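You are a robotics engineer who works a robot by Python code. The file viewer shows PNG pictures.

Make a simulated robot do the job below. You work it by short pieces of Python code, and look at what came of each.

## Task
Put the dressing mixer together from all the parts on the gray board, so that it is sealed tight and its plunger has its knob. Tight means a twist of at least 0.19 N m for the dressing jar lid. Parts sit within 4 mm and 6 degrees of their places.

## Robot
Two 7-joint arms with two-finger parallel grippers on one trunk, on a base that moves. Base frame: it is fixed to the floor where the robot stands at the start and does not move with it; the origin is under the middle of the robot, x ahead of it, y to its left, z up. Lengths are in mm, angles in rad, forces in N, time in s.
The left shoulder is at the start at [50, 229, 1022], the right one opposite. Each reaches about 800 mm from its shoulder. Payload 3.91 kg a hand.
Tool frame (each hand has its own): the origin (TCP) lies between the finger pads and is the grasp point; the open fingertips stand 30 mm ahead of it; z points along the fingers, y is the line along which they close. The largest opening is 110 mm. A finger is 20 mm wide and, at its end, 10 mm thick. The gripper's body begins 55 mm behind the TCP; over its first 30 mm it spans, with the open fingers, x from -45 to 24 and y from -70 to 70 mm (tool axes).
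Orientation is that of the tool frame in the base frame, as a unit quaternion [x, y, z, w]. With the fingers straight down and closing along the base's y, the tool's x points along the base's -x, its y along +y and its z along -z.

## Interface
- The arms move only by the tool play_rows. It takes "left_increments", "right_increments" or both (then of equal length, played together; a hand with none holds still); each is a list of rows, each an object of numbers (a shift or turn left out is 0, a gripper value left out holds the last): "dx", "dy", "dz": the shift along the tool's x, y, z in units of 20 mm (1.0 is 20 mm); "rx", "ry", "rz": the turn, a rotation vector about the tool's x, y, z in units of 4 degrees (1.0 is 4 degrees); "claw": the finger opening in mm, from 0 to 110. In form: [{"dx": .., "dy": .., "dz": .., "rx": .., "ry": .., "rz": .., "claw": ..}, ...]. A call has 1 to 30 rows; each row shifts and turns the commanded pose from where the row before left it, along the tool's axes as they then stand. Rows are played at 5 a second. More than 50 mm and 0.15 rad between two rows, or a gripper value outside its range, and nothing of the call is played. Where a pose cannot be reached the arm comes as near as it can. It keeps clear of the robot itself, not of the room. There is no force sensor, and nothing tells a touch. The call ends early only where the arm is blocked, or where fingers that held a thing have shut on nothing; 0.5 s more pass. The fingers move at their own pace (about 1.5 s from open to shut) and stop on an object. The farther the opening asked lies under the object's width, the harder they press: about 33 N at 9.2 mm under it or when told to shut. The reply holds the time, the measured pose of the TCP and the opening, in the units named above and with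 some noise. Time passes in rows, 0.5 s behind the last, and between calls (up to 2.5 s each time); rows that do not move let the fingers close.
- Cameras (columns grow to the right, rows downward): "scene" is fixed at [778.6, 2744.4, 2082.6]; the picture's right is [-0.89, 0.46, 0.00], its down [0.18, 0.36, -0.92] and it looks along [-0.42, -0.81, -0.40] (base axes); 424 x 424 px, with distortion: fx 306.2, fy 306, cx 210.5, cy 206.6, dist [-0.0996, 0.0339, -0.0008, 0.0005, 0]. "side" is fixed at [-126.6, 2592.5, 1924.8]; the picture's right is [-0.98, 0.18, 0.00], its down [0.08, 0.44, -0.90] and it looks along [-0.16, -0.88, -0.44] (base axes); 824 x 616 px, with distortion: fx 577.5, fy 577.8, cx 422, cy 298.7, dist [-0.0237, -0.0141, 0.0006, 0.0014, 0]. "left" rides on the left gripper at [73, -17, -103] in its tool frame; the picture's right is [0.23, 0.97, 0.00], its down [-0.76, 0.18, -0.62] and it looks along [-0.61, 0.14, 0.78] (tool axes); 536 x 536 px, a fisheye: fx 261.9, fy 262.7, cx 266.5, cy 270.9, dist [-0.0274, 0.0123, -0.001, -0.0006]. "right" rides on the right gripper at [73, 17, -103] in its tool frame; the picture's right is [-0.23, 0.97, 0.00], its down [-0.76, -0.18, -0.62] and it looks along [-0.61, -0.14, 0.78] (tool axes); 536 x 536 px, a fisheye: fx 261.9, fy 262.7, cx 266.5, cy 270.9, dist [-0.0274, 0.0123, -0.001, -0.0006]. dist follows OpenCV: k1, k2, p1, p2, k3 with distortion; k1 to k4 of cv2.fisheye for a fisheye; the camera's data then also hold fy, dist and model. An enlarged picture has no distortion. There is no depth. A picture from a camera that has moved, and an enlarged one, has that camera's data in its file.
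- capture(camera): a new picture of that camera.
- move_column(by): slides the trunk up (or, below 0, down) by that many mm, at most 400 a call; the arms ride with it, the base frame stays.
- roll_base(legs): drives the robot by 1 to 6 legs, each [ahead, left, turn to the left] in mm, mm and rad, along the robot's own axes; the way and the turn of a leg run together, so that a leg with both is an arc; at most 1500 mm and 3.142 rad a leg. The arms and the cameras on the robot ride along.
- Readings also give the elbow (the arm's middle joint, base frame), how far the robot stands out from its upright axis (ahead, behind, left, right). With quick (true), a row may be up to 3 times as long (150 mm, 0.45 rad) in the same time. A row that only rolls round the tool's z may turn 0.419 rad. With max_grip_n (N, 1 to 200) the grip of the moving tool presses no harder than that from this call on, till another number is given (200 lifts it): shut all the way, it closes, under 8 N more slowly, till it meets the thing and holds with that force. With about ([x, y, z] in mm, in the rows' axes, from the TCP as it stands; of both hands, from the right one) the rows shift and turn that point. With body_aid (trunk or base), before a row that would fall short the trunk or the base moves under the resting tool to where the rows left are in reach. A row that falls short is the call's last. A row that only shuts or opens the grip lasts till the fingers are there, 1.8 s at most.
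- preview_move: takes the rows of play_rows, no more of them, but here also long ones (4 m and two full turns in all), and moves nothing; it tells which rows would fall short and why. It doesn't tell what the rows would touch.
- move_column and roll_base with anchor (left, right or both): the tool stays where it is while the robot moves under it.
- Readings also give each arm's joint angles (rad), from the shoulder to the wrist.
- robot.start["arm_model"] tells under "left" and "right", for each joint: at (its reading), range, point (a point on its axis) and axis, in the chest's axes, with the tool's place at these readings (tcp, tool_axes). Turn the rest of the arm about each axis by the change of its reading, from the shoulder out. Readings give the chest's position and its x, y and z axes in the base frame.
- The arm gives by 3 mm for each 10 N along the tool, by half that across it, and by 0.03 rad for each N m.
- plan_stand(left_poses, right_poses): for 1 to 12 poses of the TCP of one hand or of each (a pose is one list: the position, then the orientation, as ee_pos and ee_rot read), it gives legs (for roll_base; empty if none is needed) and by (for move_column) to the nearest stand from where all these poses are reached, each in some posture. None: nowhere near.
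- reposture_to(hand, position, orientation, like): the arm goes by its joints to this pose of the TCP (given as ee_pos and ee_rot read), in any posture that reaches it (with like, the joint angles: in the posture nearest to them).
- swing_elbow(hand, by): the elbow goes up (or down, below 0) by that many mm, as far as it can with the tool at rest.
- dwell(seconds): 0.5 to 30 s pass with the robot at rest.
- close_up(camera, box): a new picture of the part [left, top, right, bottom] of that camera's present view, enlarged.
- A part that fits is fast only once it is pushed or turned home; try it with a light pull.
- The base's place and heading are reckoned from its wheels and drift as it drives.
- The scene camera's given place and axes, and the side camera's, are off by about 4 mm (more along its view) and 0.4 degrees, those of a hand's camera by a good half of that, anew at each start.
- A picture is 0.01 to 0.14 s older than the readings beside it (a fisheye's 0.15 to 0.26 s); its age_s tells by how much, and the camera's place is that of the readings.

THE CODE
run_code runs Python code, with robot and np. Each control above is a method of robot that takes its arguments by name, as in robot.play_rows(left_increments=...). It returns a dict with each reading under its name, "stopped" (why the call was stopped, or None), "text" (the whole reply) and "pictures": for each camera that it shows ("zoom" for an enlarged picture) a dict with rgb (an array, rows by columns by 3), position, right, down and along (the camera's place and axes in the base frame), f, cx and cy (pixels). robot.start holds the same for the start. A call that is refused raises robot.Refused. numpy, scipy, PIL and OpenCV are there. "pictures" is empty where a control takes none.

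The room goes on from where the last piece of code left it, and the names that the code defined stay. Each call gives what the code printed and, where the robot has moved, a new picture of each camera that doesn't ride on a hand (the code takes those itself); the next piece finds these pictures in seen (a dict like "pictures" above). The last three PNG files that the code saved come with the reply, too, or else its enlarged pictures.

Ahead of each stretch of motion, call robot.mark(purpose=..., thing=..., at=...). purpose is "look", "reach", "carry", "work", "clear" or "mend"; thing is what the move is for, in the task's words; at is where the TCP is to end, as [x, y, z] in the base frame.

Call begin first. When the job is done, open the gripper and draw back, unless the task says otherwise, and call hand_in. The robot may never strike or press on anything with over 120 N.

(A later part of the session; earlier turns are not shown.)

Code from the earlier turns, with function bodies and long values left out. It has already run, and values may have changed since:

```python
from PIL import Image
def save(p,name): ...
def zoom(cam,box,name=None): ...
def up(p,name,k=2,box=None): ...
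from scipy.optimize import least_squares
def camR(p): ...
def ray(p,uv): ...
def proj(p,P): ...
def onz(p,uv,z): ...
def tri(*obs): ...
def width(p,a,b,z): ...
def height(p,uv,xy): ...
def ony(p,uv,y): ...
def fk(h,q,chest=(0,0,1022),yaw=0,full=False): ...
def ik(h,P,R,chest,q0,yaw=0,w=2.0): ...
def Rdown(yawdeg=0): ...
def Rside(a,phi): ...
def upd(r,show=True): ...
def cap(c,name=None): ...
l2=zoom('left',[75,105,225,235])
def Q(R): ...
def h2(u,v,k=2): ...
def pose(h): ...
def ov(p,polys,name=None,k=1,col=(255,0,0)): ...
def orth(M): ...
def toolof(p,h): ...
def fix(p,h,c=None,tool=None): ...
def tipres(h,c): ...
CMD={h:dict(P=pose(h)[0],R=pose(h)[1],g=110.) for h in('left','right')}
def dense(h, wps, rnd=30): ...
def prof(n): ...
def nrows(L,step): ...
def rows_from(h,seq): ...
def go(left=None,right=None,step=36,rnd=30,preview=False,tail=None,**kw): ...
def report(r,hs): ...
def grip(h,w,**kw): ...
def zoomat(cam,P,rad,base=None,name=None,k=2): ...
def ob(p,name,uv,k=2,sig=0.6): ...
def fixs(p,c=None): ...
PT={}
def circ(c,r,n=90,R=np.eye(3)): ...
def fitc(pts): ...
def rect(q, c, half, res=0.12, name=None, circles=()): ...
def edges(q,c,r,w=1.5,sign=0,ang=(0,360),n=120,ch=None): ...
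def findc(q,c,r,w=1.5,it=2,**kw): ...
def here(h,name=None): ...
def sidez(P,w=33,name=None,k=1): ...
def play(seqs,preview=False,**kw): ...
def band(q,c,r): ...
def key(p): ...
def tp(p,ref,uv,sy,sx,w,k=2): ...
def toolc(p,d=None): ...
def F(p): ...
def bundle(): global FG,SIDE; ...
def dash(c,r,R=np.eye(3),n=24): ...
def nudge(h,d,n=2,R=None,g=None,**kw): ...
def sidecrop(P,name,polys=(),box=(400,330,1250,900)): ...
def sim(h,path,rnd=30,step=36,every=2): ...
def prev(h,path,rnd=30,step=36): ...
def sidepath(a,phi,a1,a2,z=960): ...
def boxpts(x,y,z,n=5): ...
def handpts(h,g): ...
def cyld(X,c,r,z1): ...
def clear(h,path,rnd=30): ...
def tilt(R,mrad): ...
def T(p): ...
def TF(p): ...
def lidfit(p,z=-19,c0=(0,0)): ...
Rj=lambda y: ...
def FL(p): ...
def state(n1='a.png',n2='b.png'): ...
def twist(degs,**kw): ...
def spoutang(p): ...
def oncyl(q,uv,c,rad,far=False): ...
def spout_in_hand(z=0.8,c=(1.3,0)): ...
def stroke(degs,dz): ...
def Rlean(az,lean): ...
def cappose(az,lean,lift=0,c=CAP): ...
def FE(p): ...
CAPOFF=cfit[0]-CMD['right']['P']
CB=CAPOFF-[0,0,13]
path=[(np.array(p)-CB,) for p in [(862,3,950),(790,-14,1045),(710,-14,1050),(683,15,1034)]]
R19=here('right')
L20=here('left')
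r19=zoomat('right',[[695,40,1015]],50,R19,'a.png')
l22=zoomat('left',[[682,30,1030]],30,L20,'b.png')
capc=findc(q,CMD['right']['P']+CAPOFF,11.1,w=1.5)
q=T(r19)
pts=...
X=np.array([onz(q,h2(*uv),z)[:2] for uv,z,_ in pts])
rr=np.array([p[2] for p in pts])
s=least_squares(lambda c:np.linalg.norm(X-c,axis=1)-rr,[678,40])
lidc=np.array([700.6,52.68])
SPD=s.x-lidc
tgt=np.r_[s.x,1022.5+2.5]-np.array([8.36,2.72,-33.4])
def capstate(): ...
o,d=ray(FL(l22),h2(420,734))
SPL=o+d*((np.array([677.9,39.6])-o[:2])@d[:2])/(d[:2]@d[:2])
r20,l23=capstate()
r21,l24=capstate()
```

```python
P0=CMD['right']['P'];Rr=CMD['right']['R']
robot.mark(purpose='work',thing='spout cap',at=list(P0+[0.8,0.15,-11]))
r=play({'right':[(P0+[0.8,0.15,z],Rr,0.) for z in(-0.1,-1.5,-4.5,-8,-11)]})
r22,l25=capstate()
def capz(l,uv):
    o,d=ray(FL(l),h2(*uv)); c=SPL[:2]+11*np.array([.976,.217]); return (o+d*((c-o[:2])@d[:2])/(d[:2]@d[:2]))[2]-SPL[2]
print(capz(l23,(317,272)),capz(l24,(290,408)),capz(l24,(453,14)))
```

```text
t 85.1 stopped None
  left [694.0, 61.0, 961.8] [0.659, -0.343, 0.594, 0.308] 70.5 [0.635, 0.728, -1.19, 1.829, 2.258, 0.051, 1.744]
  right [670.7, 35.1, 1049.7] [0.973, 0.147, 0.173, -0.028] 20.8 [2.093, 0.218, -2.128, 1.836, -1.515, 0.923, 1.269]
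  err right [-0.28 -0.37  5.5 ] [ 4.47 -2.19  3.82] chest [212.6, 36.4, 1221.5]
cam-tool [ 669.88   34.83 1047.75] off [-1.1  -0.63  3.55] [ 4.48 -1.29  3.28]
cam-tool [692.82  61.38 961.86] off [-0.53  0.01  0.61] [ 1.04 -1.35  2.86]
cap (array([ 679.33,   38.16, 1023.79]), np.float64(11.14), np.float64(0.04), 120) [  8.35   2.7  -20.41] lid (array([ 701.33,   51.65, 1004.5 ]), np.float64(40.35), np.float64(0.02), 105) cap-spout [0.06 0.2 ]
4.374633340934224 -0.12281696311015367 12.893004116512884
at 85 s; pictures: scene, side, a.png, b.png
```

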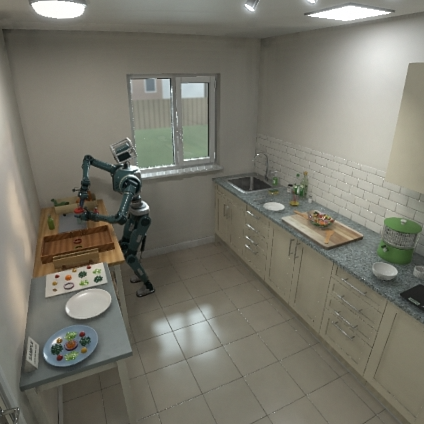

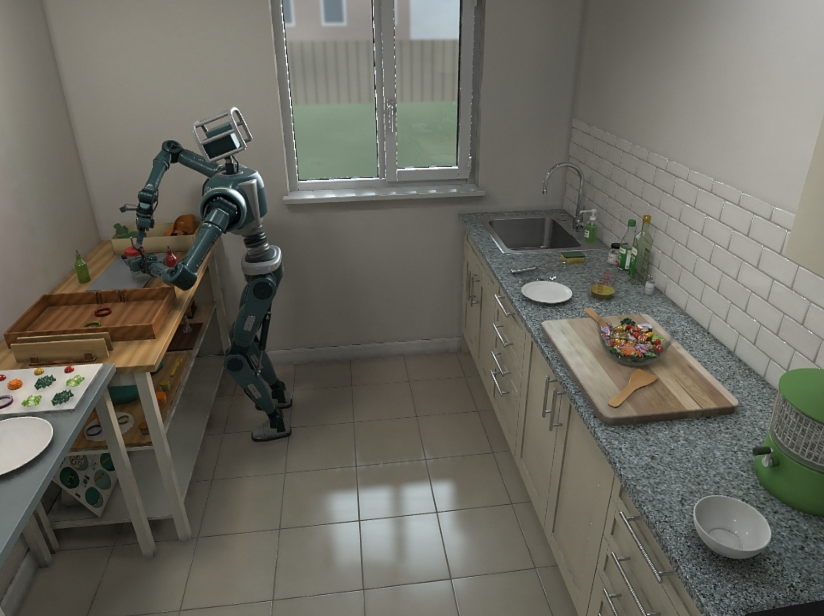

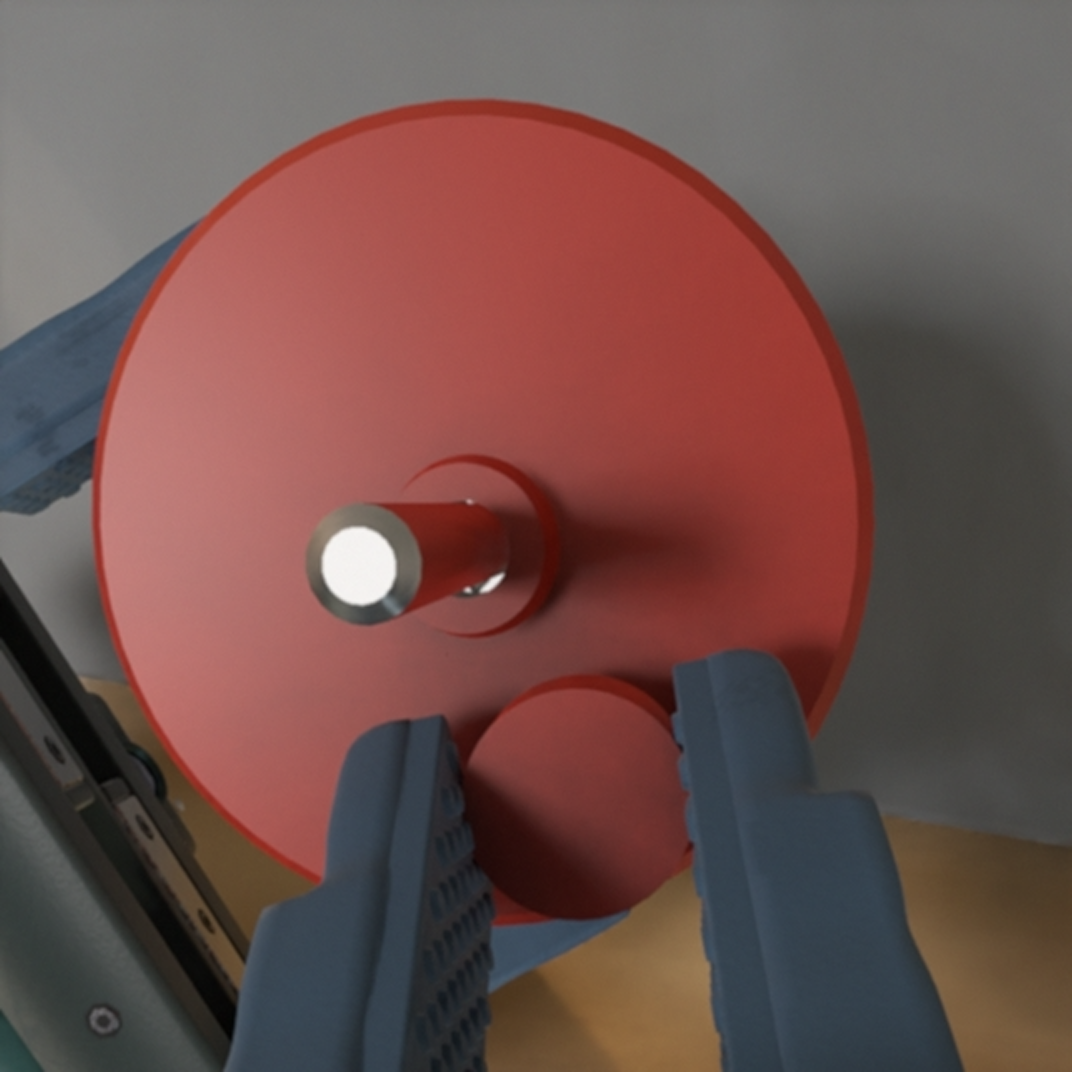

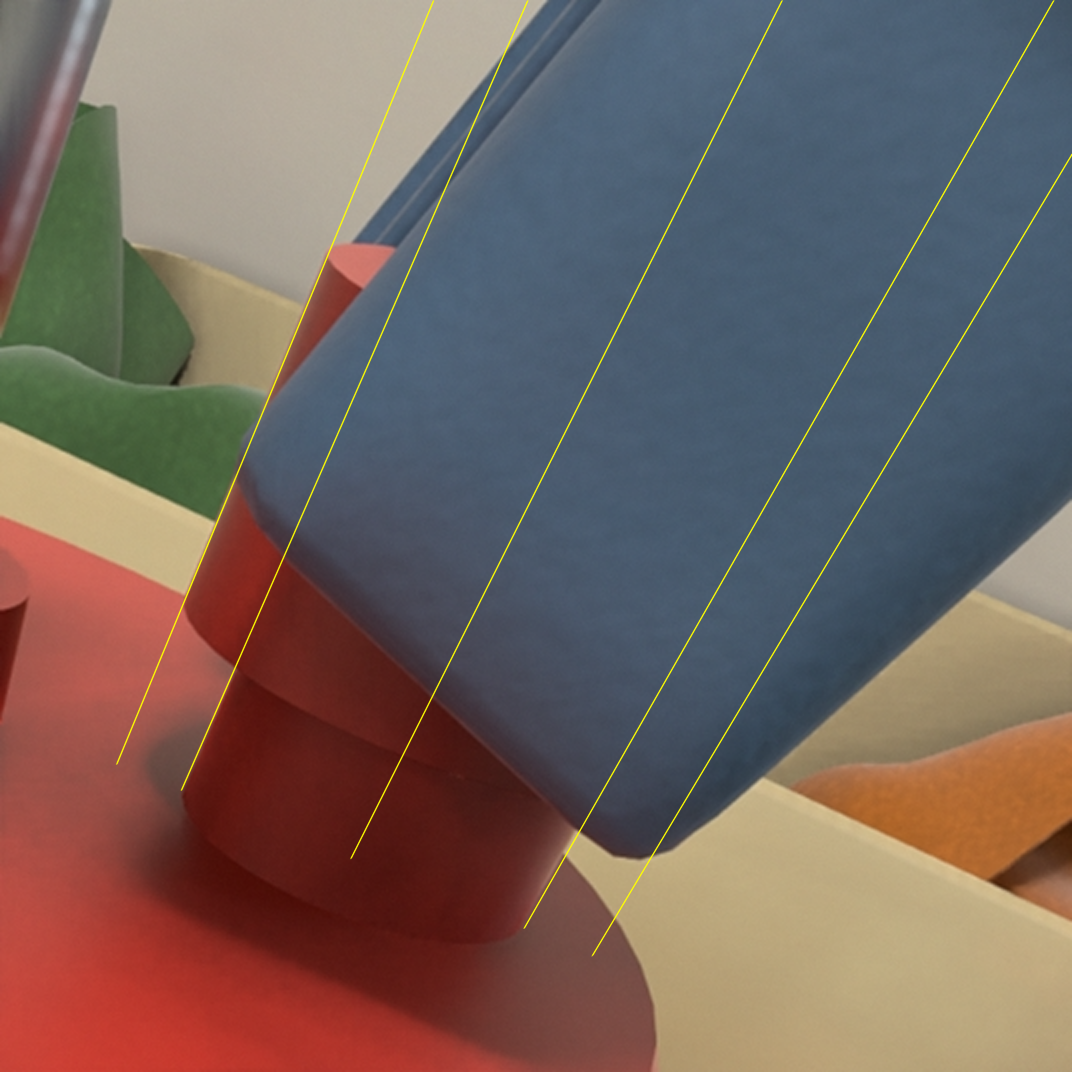

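```python
print('before',capz(l25,(184,603)),capz(l25,(328,251)))
robot.mark(purpose='work',thing='spout cap',at=list(CMD['right']['P']+[0,0,-6]))
r=nudge('right',[0.5,0.15,-6],n=3)
r23,l26=capstate()
```

```text
before -8.016686689251173 5.113399965628787
t 86.1 stopped None
  left [694.0, 61.0, 961.8] [0.66, -0.342, 0.594, 0.307] 70.5 [0.634, 0.726, -1.189, 1.826, 2.258, 0.049, 1.744]
  right [670.8, 34.3, 1048.2] [0.973, 0.147, 0.176, -0.029] 20.9 [2.089, 0.216, -2.129, 1.838, -1.525, 0.92, 1.278]
  err right [-0.68 -1.32 10.  ] [ 7.29 -7.74  4.01] chest [210.8, 37.0, 1221.1]
cam-tool [ 669.59   36.11 1046.65] off [-1.89  0.49  8.45] [ 6.93 -7.15  3.87]
cam-tool [692.9   61.3  961.78] off [-0.46 -0.08  0.53] [ 0.82 -1.42  3.69]
cap (array([ 679.82,   38.3 , 1017.79]), np.float64(11.14), np.float64(0.04), 120) [  8.35   2.69 -20.41] lid (array([ 701.74,   51.21, 1004.5 ]), np.float64(39.5), np.float64(0.13), 88) cap-spout [0.15 0.79]
at 86 s; pictures: scene, side, a.png, b.png
```

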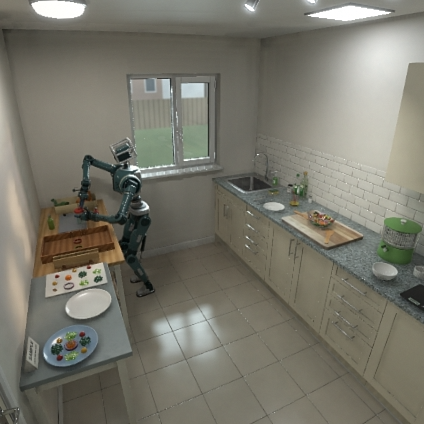

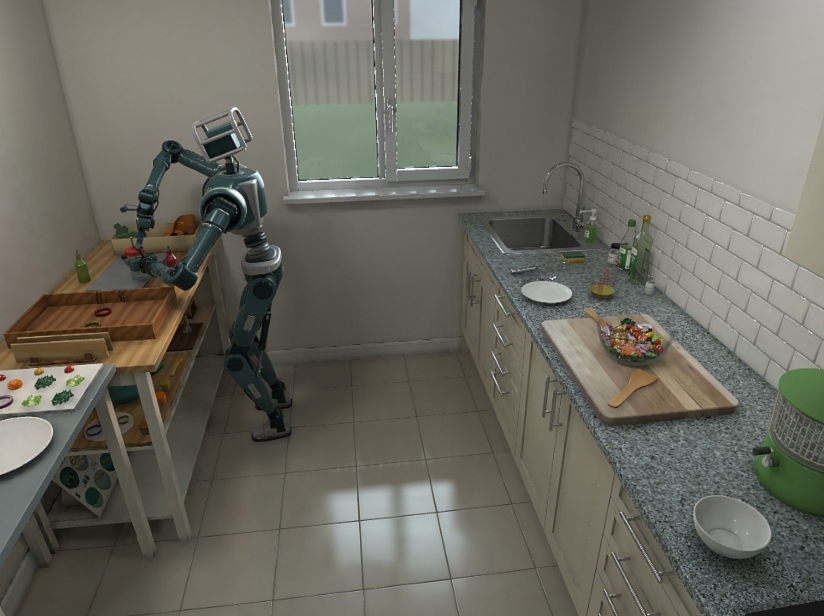

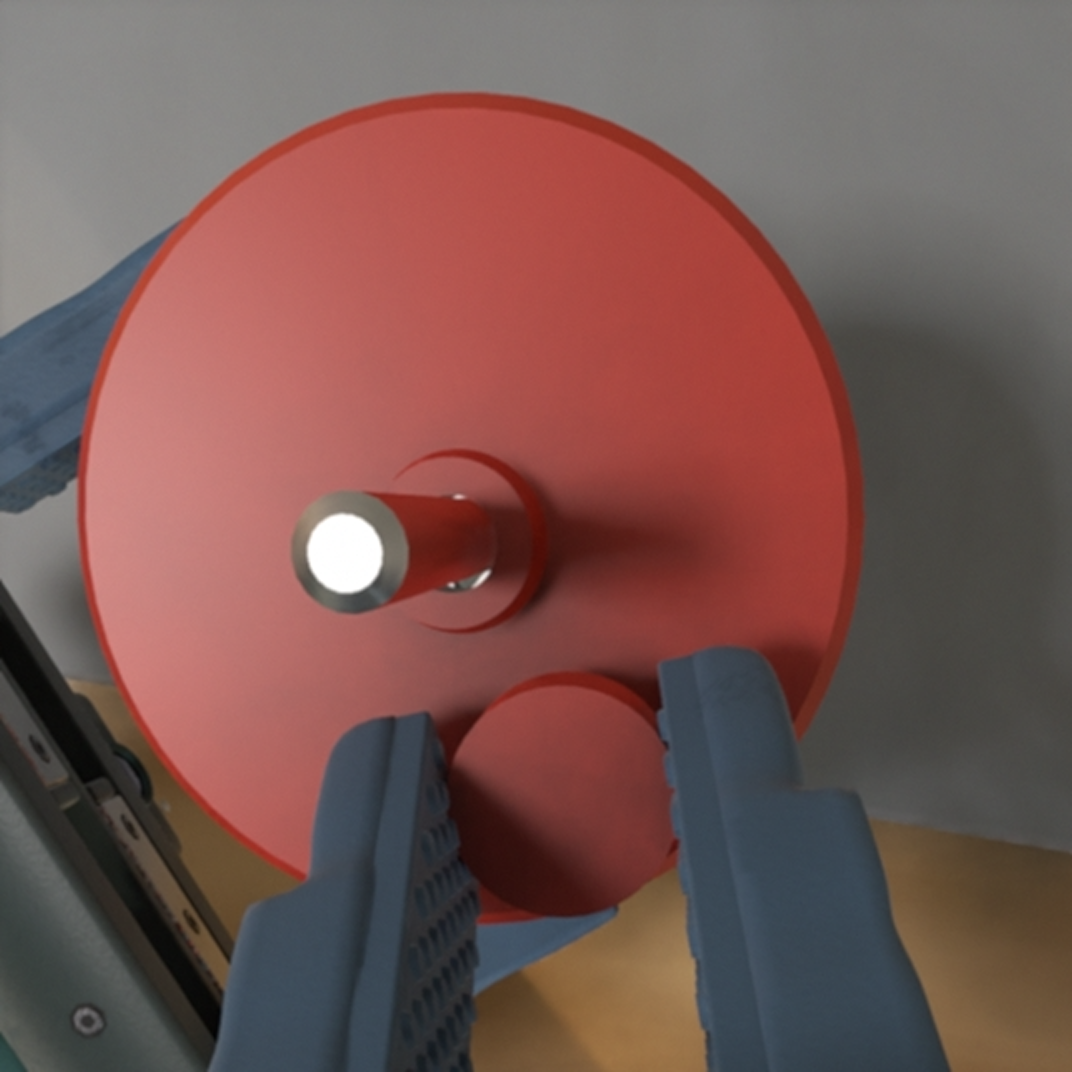

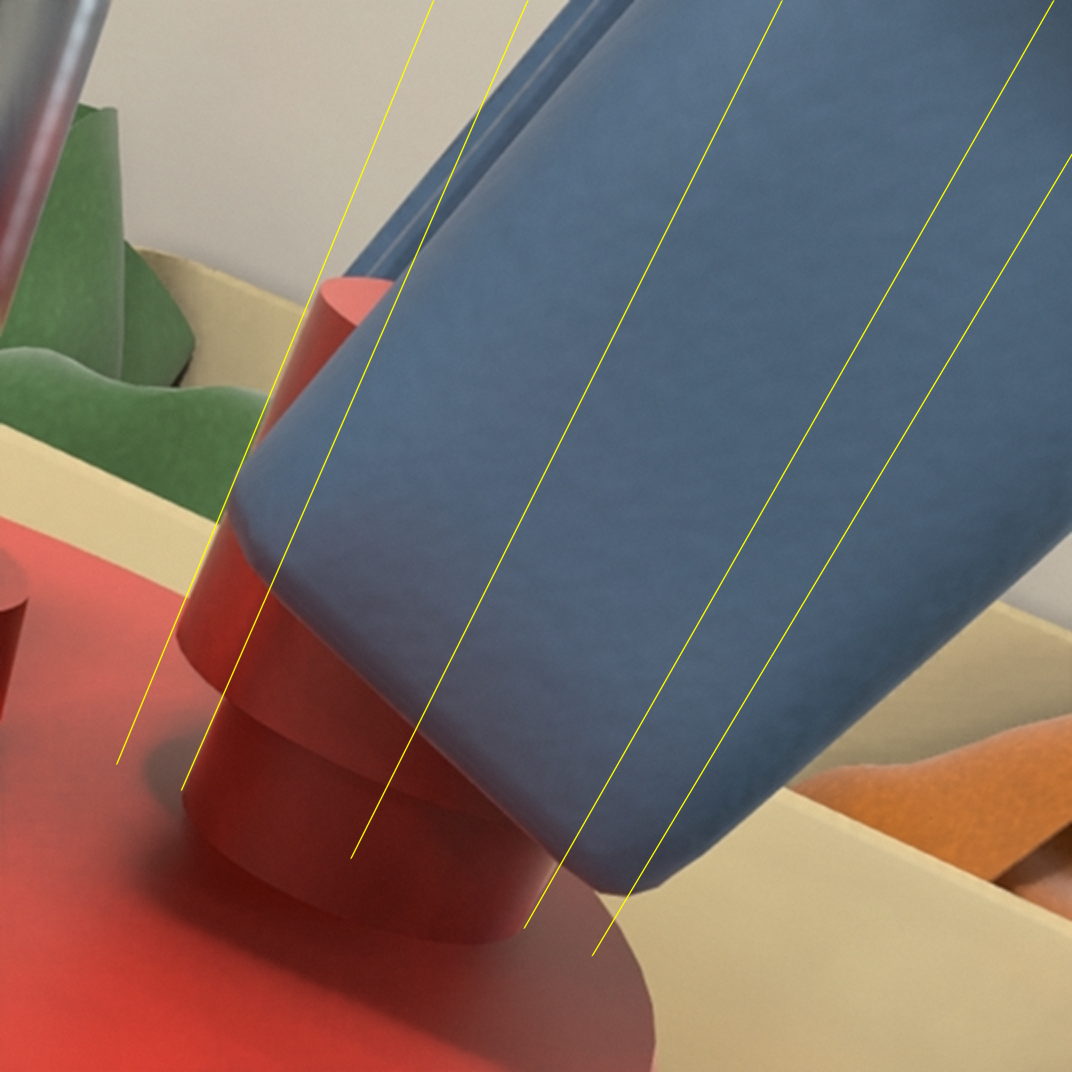

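```python
print('pressed',capz(l26,(176,632)),capz(l26,(319,288)))
robot.mark(purpose='work',thing='spout cap',at=list(CMD['right']['P']+[-0.5,-0.15,10.8]))
r=nudge('right',[-0.5,-0.15,10.8],n=4)
r24,l27=capstate()
```

```text
pressed -9.16976282214057 3.915798135071782
t 87.1 stopped None
  left [694.2, 60.9, 961.9] [0.66, -0.344, 0.593, 0.308] 70.5 [0.646, 0.731, -1.203, 1.833, 2.264, 0.058, 1.745]
  right [671.3, 34.1, 1048.5] [0.974, 0.146, 0.172, -0.026] 20.6 [2.089, 0.218, -2.124, 1.836, -1.513, 0.929, 1.267]
  err right [ 0.32 -1.37 -0.5 ] [ 0.57 -0.43  0.95] chest [213.2, 36.9, 1220.5]
cam-tool [ 671.01   34.88 1047.27] off [ 0.03 -0.58 -1.73] [-0.83  0.1   3.5 ]
cam-tool [693.08  61.13 961.99] off [-0.27 -0.24  0.73] [ 2.52 -0.25  3.47]
cap (array([ 679.31,   38.18, 1028.59]), np.float64(11.15), np.float64(0.04), 120) [  8.33   2.71 -20.41] lid (array([ 701.38,   52.15, 1004.5 ]), np.float64(41.82), np.float64(0.02), 104) cap-spout [-0.   -0.28]
at 87 s; pictures: scene, side, a.png, b.png
```

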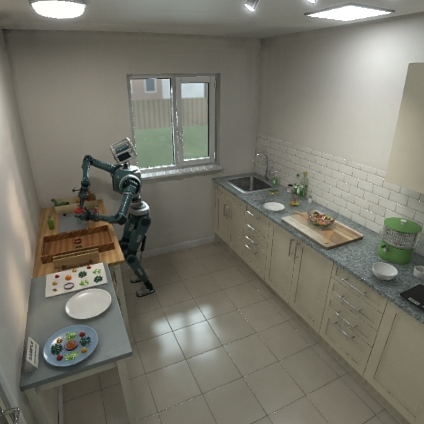

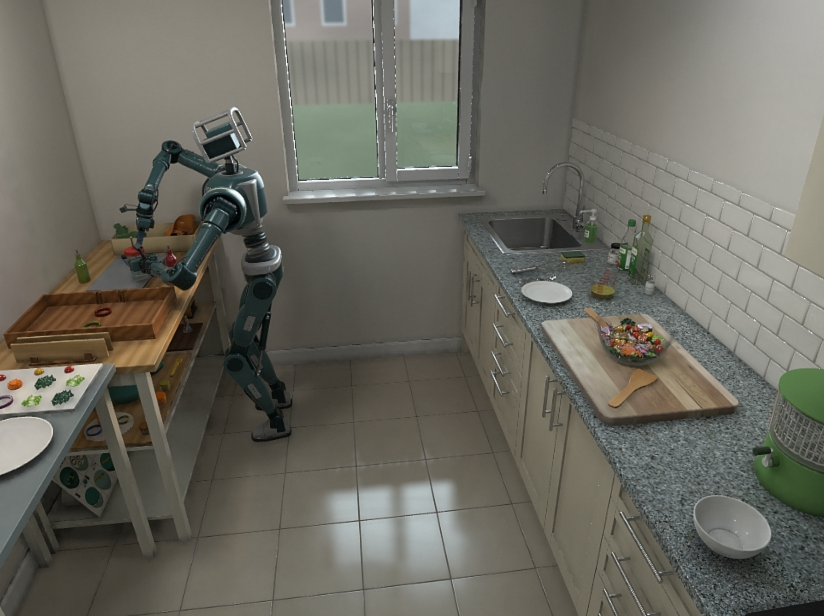

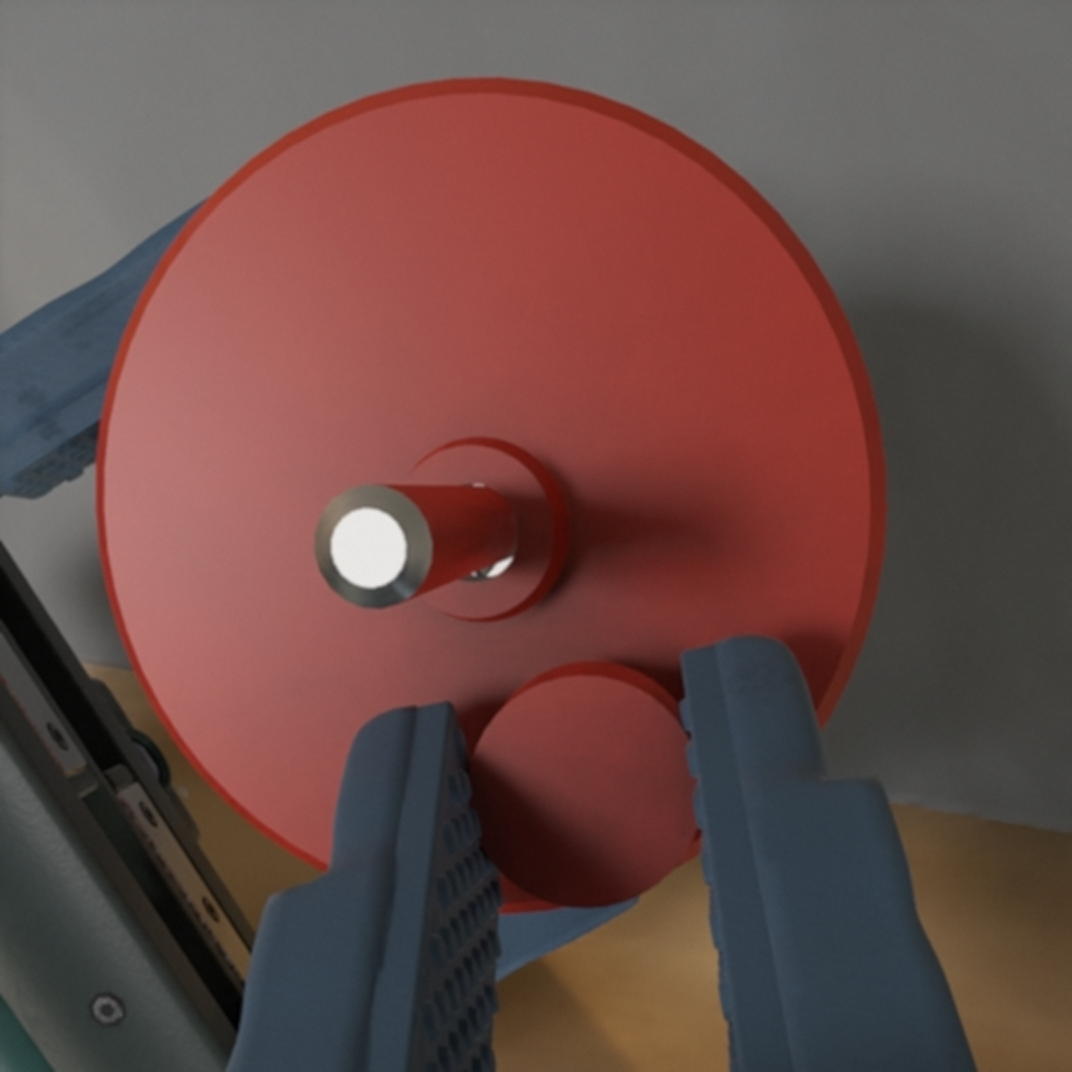

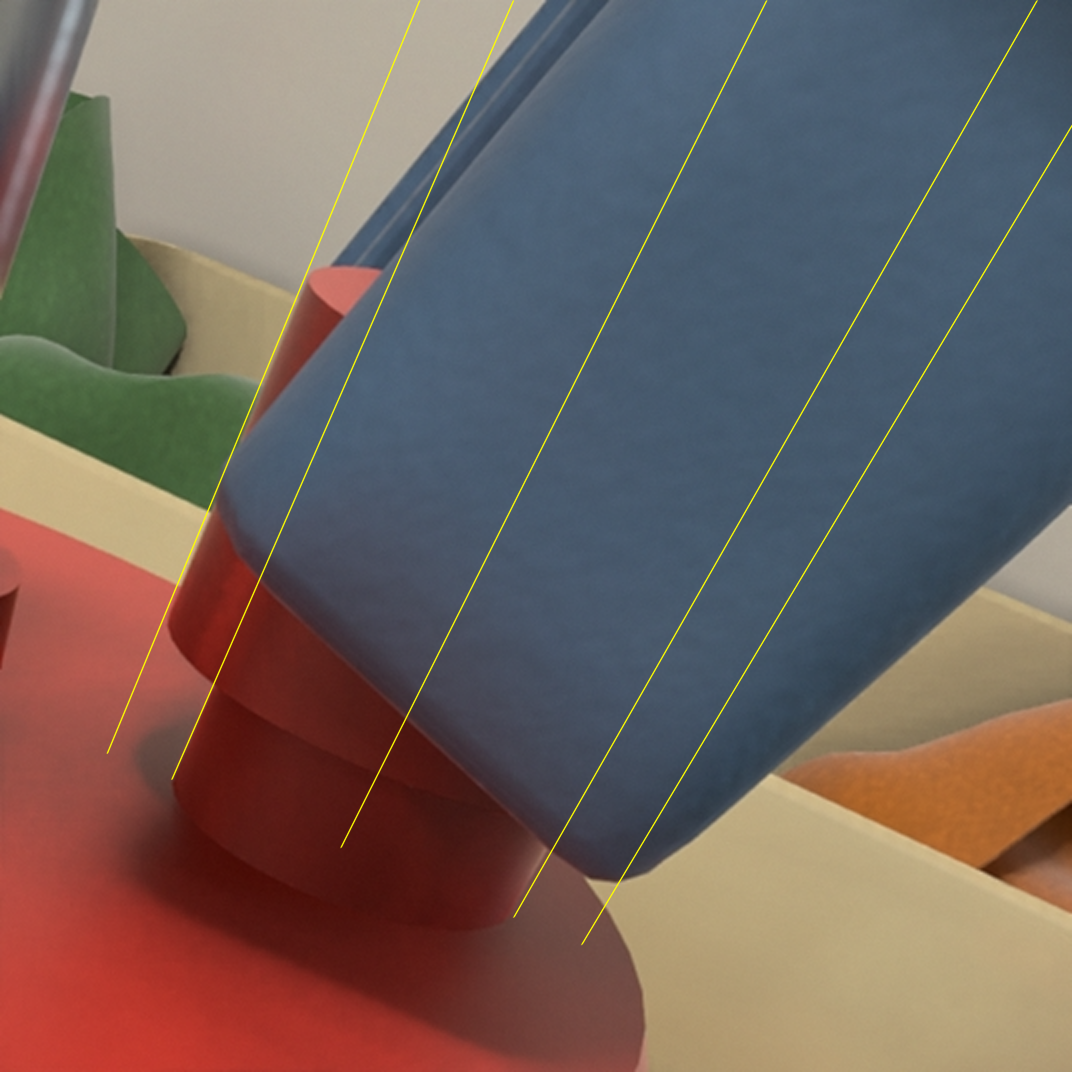

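```python
print('pulled',capz(l27,(167,621)))
print('tub base',onz(F(l2),h2(222,785),862),onz(F(l2),h2(95,370),862),'rim',onz(F(l2),h2(107,835),945),onz(F(l2),h2(20,510),945))
KN=PT['knob']; Rk=Rlean(17,0)
P0=CMD['right']['P'];R0_=CMD['right']['R']
CMD['right']['g']=34.
path=[(P0+[-4,-1,30],None,36),(P0+[10,-75,45],Rlean(17,16),46),((820,-183,1030),Rk,60),((KN[0]-1,KN[1]+.5,926),Rk,60)]
clear('right',path,rnd=22); print(prev('right',path+[((KN[0]-1,KN[1]+.5,905),)],rnd=22))
at,L=dense('right',path,22); print(np.array([at(s)[0]-P0 for s in range(0,70,8)]))
CMD['right']['g']=0.
kz=sidez(KN-[0,0,10],8); 
ov(F(kz),dash(KN,11,n=8)+dash(KN-[0,0,4],14.5,n=8)+dash(KN-[0,0,12],13.5,n=8)+dash(KN-[0,0,21.7],8.5,n=8),'a.png',k=2); Image.open('a.png').crop((650,450,1000,800)).resize((1050,1050),Image.BICUBIC).save('a.png')
```

```text
pulled -9.142994586546592
tub base [ 903.74 -285.82  862.  ] [ 701.21 -276.94  862.  ] rim [ 898.1  -283.08  945.  ] [ 742.86 -260.68  945.  ]
{'jar': 16, 'rod': 13, 'red': 90, 'redtop': 81, 'green': 158, 'greentop': 170, 'lid': 9, 'spout': 4} zmin 896 other hand 42
(15, 'every row is in reach')
[[  0.     0.     0.  ]
 [ -1.06  -0.26   7.93]
 [ -2.08  -0.63  15.76]
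 [ -2.18  -3.72  21.28]
 [ -2.09  -7.37  26.31]
 [ -1.59 -12.24  30.29]
 [ -0.66 -18.41  33.17]
 [  0.69 -25.78  35.02]
 [  2.15 -33.49  36.59]]
at 87 s; pictures: scene, side, a.png
```

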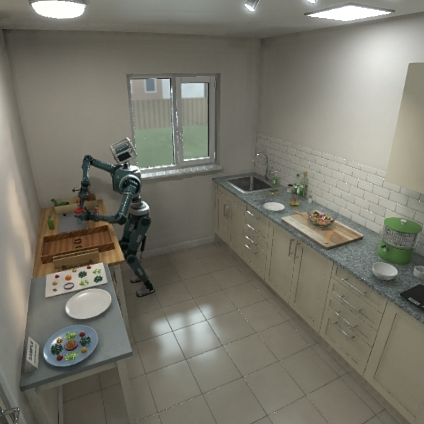

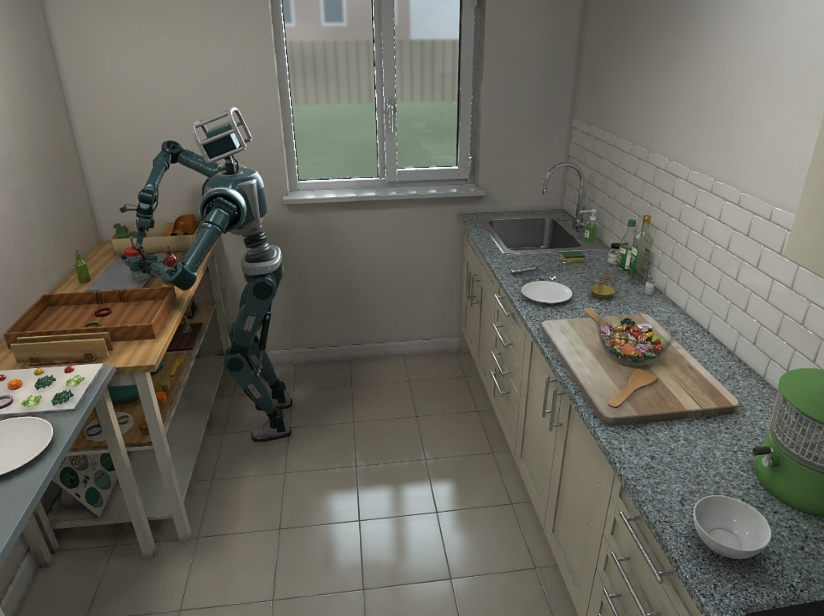

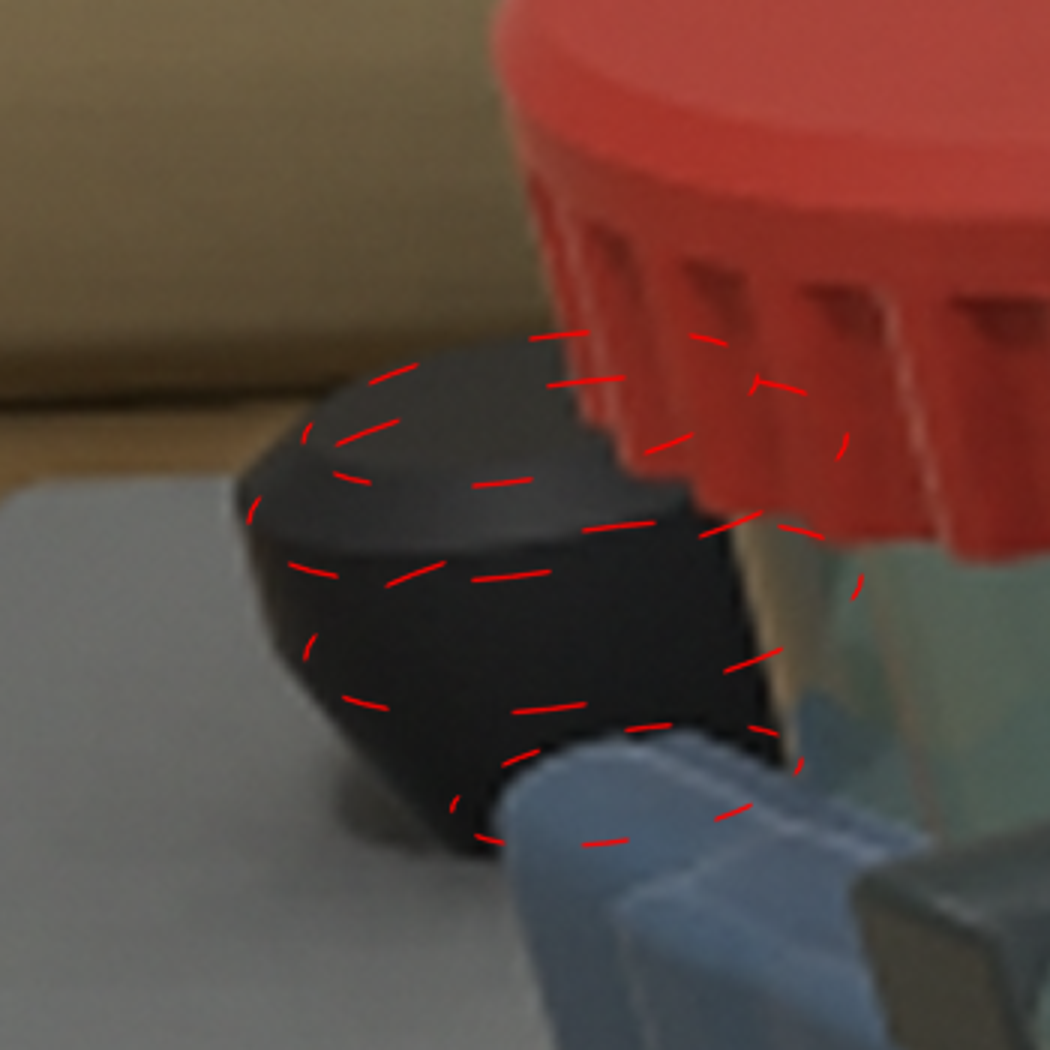

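```python
CMD['right']['g']=34.
path=[(P0+[-4,-1,36],None,36),(P0+[10,-75,48],Rlean(17,16),46),((820,-183,1030),Rk,60),((KN[0]-1,KN[1]+.5,926),Rk,60)]
at,L=dense('right',path,22); CMD['right']['g']=0.
seq=[(P0,R0_,34.)]+[at(min(s,1)*L) for s in prof(nrows(L,30))]
robot.mark(purpose='reach',thing='knob',at=[830,-188.5,906])
r=play({'right':seq})
R20=here('right')
r25=zoomat('right',[KN],42,R20,'a.png')
L21=here('left'); l28=zoomat('left',[[690,45,1025]],42,L21,'b.png')
def knobfit(q,c0):
    # silhouette of the band: near side = lower circle, far side = upper circle
    c=np.array(c0,float); az=np.degrees(np.arctan2(*(c[:2]-q['position'][:2])[::-1]))
    for w in (3,1.2):
        E=np.vstack([edges(q,c-[0,0,3],15,w=w,sign=1,ang=(az-80,az+80),n=50),edges(q,c-[0,0,12],15,w=w,sign=1,ang=(az+100,az+260),n=50)])
        x,e=fitc(E); c[:2]=x[:2]
    return c,x[2],e,len(E)
kf=knobfit(T(r25),KN-[1,0,0]); print(kf)
ov(T(r25),dash(kf[0],11,n=8)+dash(kf[0]-[0,0,3],15,n=8)+dash(kf[0]-[0,0,12],15,n=8),'a.png',k=2);
```

```text
t 91.3 stopped None
  left [693.8, 61.3, 961.8] [0.659, -0.342, 0.595, 0.308] 70.5 [0.623, 0.726, -1.178, 1.829, 2.251, 0.045, 1.742]
  right [829.6, -188.9, 926.5] [0.989, 0.146, -0.001, -0.002] 57.9 [1.59, 0.339, -2.117, 0.808, -1.162, 1.204, 0.089]
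  err right [-0.4  -0.51  0.5 ] [ 3.66  2.57 -3.58] chest [213.9, 36.1, 1221.9]
cam-tool [ 829.46 -188.7   926.13] off [-0.54 -0.31  0.13] [3.07 4.6  1.19]
cam-tool [693.31  61.02 960.88] off [-0.04 -0.36 -0.38] [ 0.71 -1.07  1.86]
(array([ 831.13, -188.42,  892.27]), np.float64(14.410192621488124), np.float64(0.30818645886945895), 67)
at 91 s; pictures: scene, side, b.png, a.png
```

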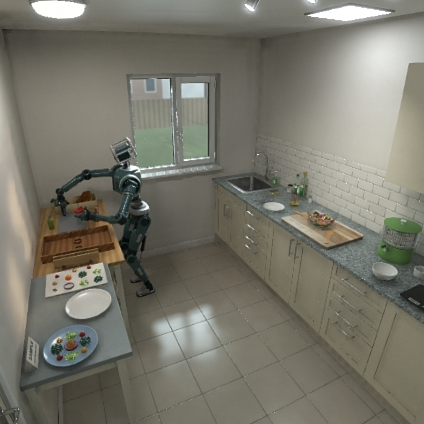

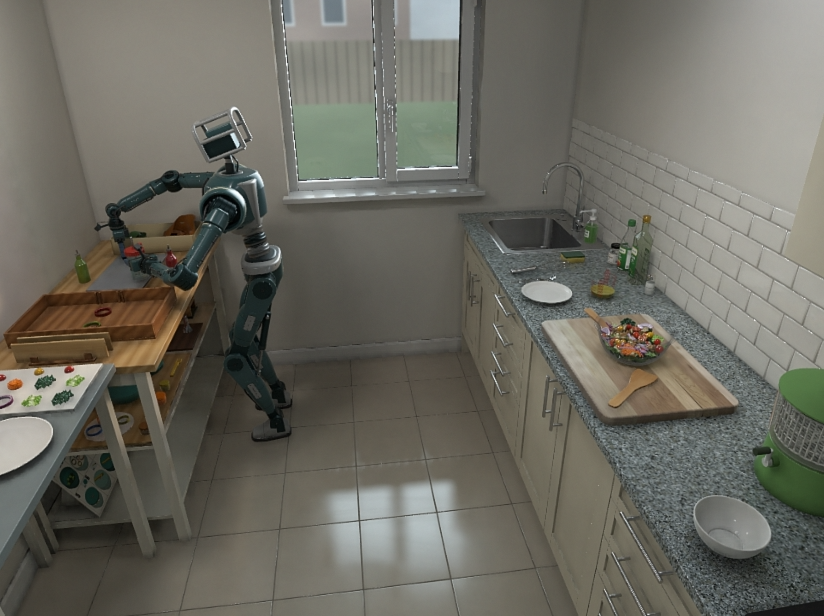

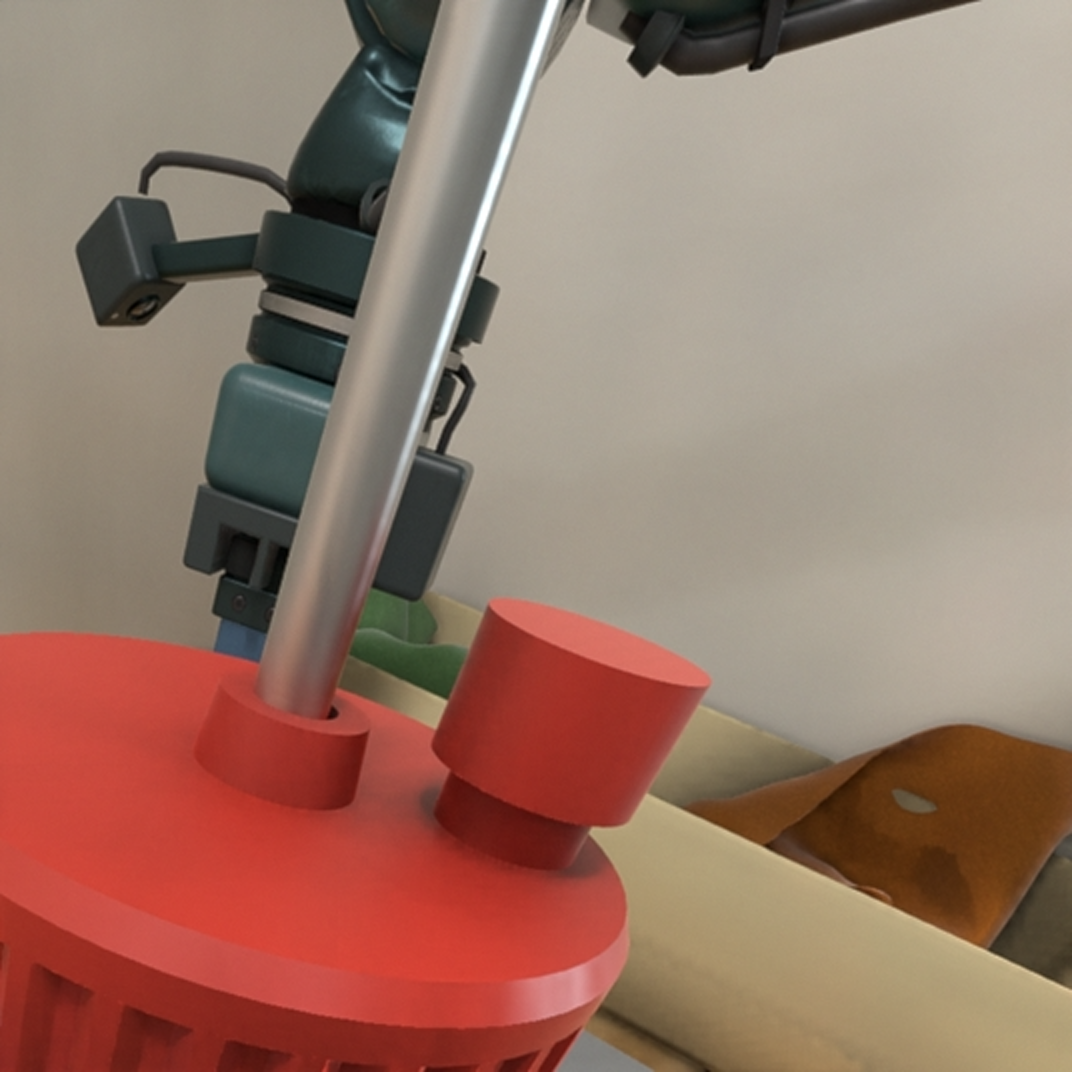

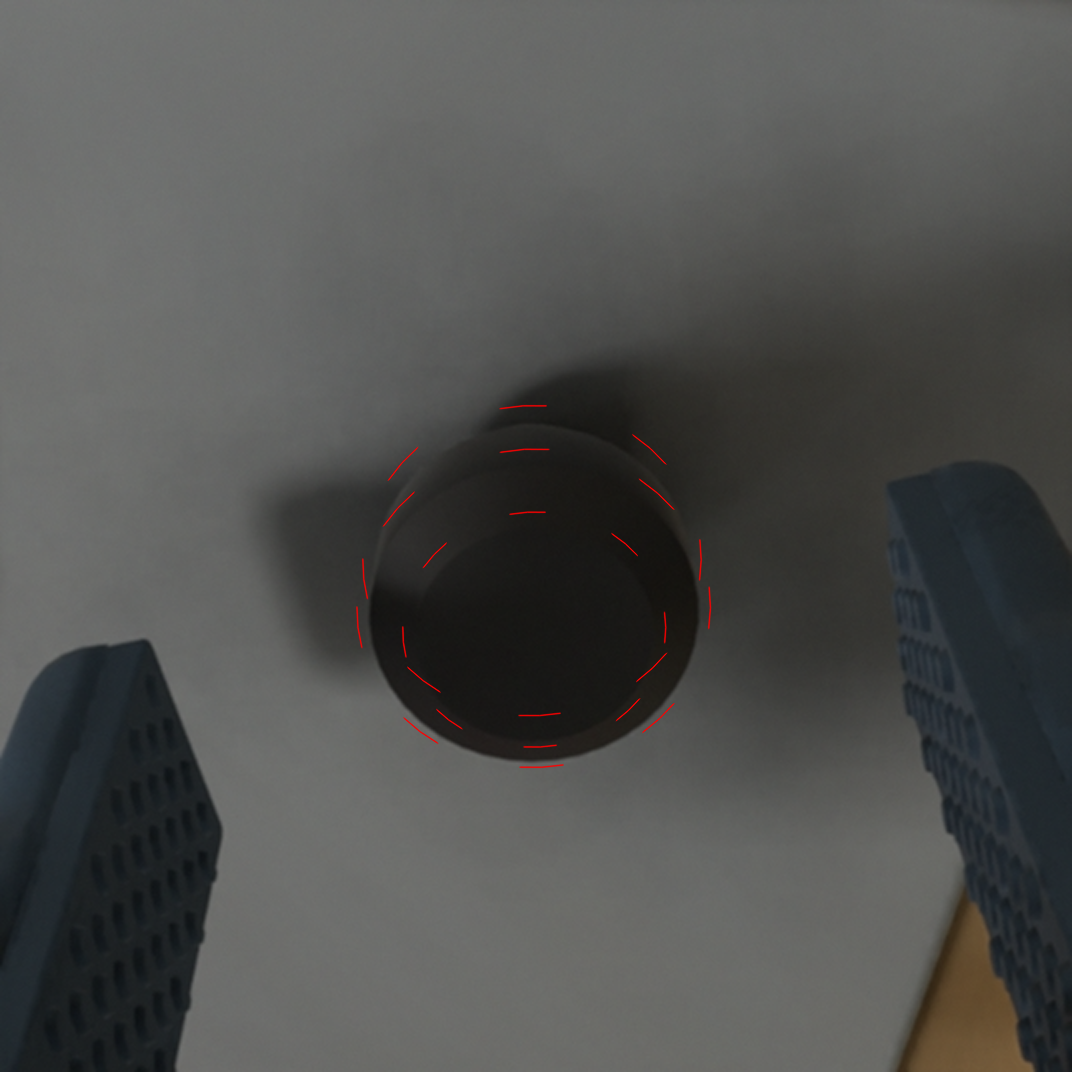

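```python
robot.mark(purpose='reach',thing='knob',at=[830.8,-188.3,906])
r=go(right=[((830.8,-188.3,906),tilt(Rk,[-3,-3,0]),56)],step=10,tail={'right':0},max_grip_n=32)
R21=here('right')
r26=zoomat('right',[KN],30,R21)
def knobfit(q,c0):
    c=np.array(c0,float); az=np.degrees(np.arctan2(*(c[:2]-q['position'][:2])[::-1]))
    for w in (2,1.0):
        E=np.vstack([edges(q,c-[0,0,3],14,w=w,ang=(az-85,az+85),n=50),edges(q,c-[0,0,12],14,w=w,ang=(az+110,az+250),n=50)])
        x,e=fitc(E); c[:2]=x[:2]
    return c,x[2],e,len(E)
kf=knobfit(T(r26),[830.8,-188.3,892.3]); print(kf,kf[0]-CMD['right']['P'])
def bright(p,g=0.6):
    q=dict(p); q['rgb']=np.uint8(255*(p['rgb']/255.)**g); return q
ov(bright(T(r26)),dash(kf[0],10,n=8)+dash(kf[0]-[0,0,3],14,n=8)+dash(kf[0]-[0,0,12],14,n=8),'a.png',k=2)
# rod top against the lid, from the pictures taken over the spout
for p,Pc_ in ((r21,np.array([670.18,35.32,1055.2])),):
    q=fix(p,'right',None,(Pc_,Rlean(17,20))); print('rod top',findc(q,[701.7,52,1066],2.5,w=1.5,sign=-1))
```

```text
t 93.3 stopped None
  left [693.7, 61.3, 961.8] [0.659, -0.343, 0.594, 0.309] 70.5 [0.623, 0.726, -1.178, 1.829, 2.251, 0.045, 1.742]
  right [831.5, -188.4, 907.2] [0.989, 0.148, 0.002, 0.001] 27.0 [1.548, 0.321, -2.119, 0.771, -1.171, 1.175, 0.079]
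  err right [ 0.7 -0.1  1.2] [ 1.61 -1.25  0.39] chest [213.8, 36.2, 1221.9]
cam-tool [ 830.49 -188.3   906.58] off [-0.31 -0.    0.58] [ 1.81 -2.61 -0.51]
(array([ 828.77, -188.8 ,  892.3 ]), np.float64(14.168757584510741), np.float64(0.05077102694630309), 100) [ -2.03  -0.5  -13.7 ]
rod top (array([ 702.01,   52.29, 1066.  ]), np.float64(2.51), np.float64(0.01), 120)
at 93 s; pictures: scene, side, a.png
```

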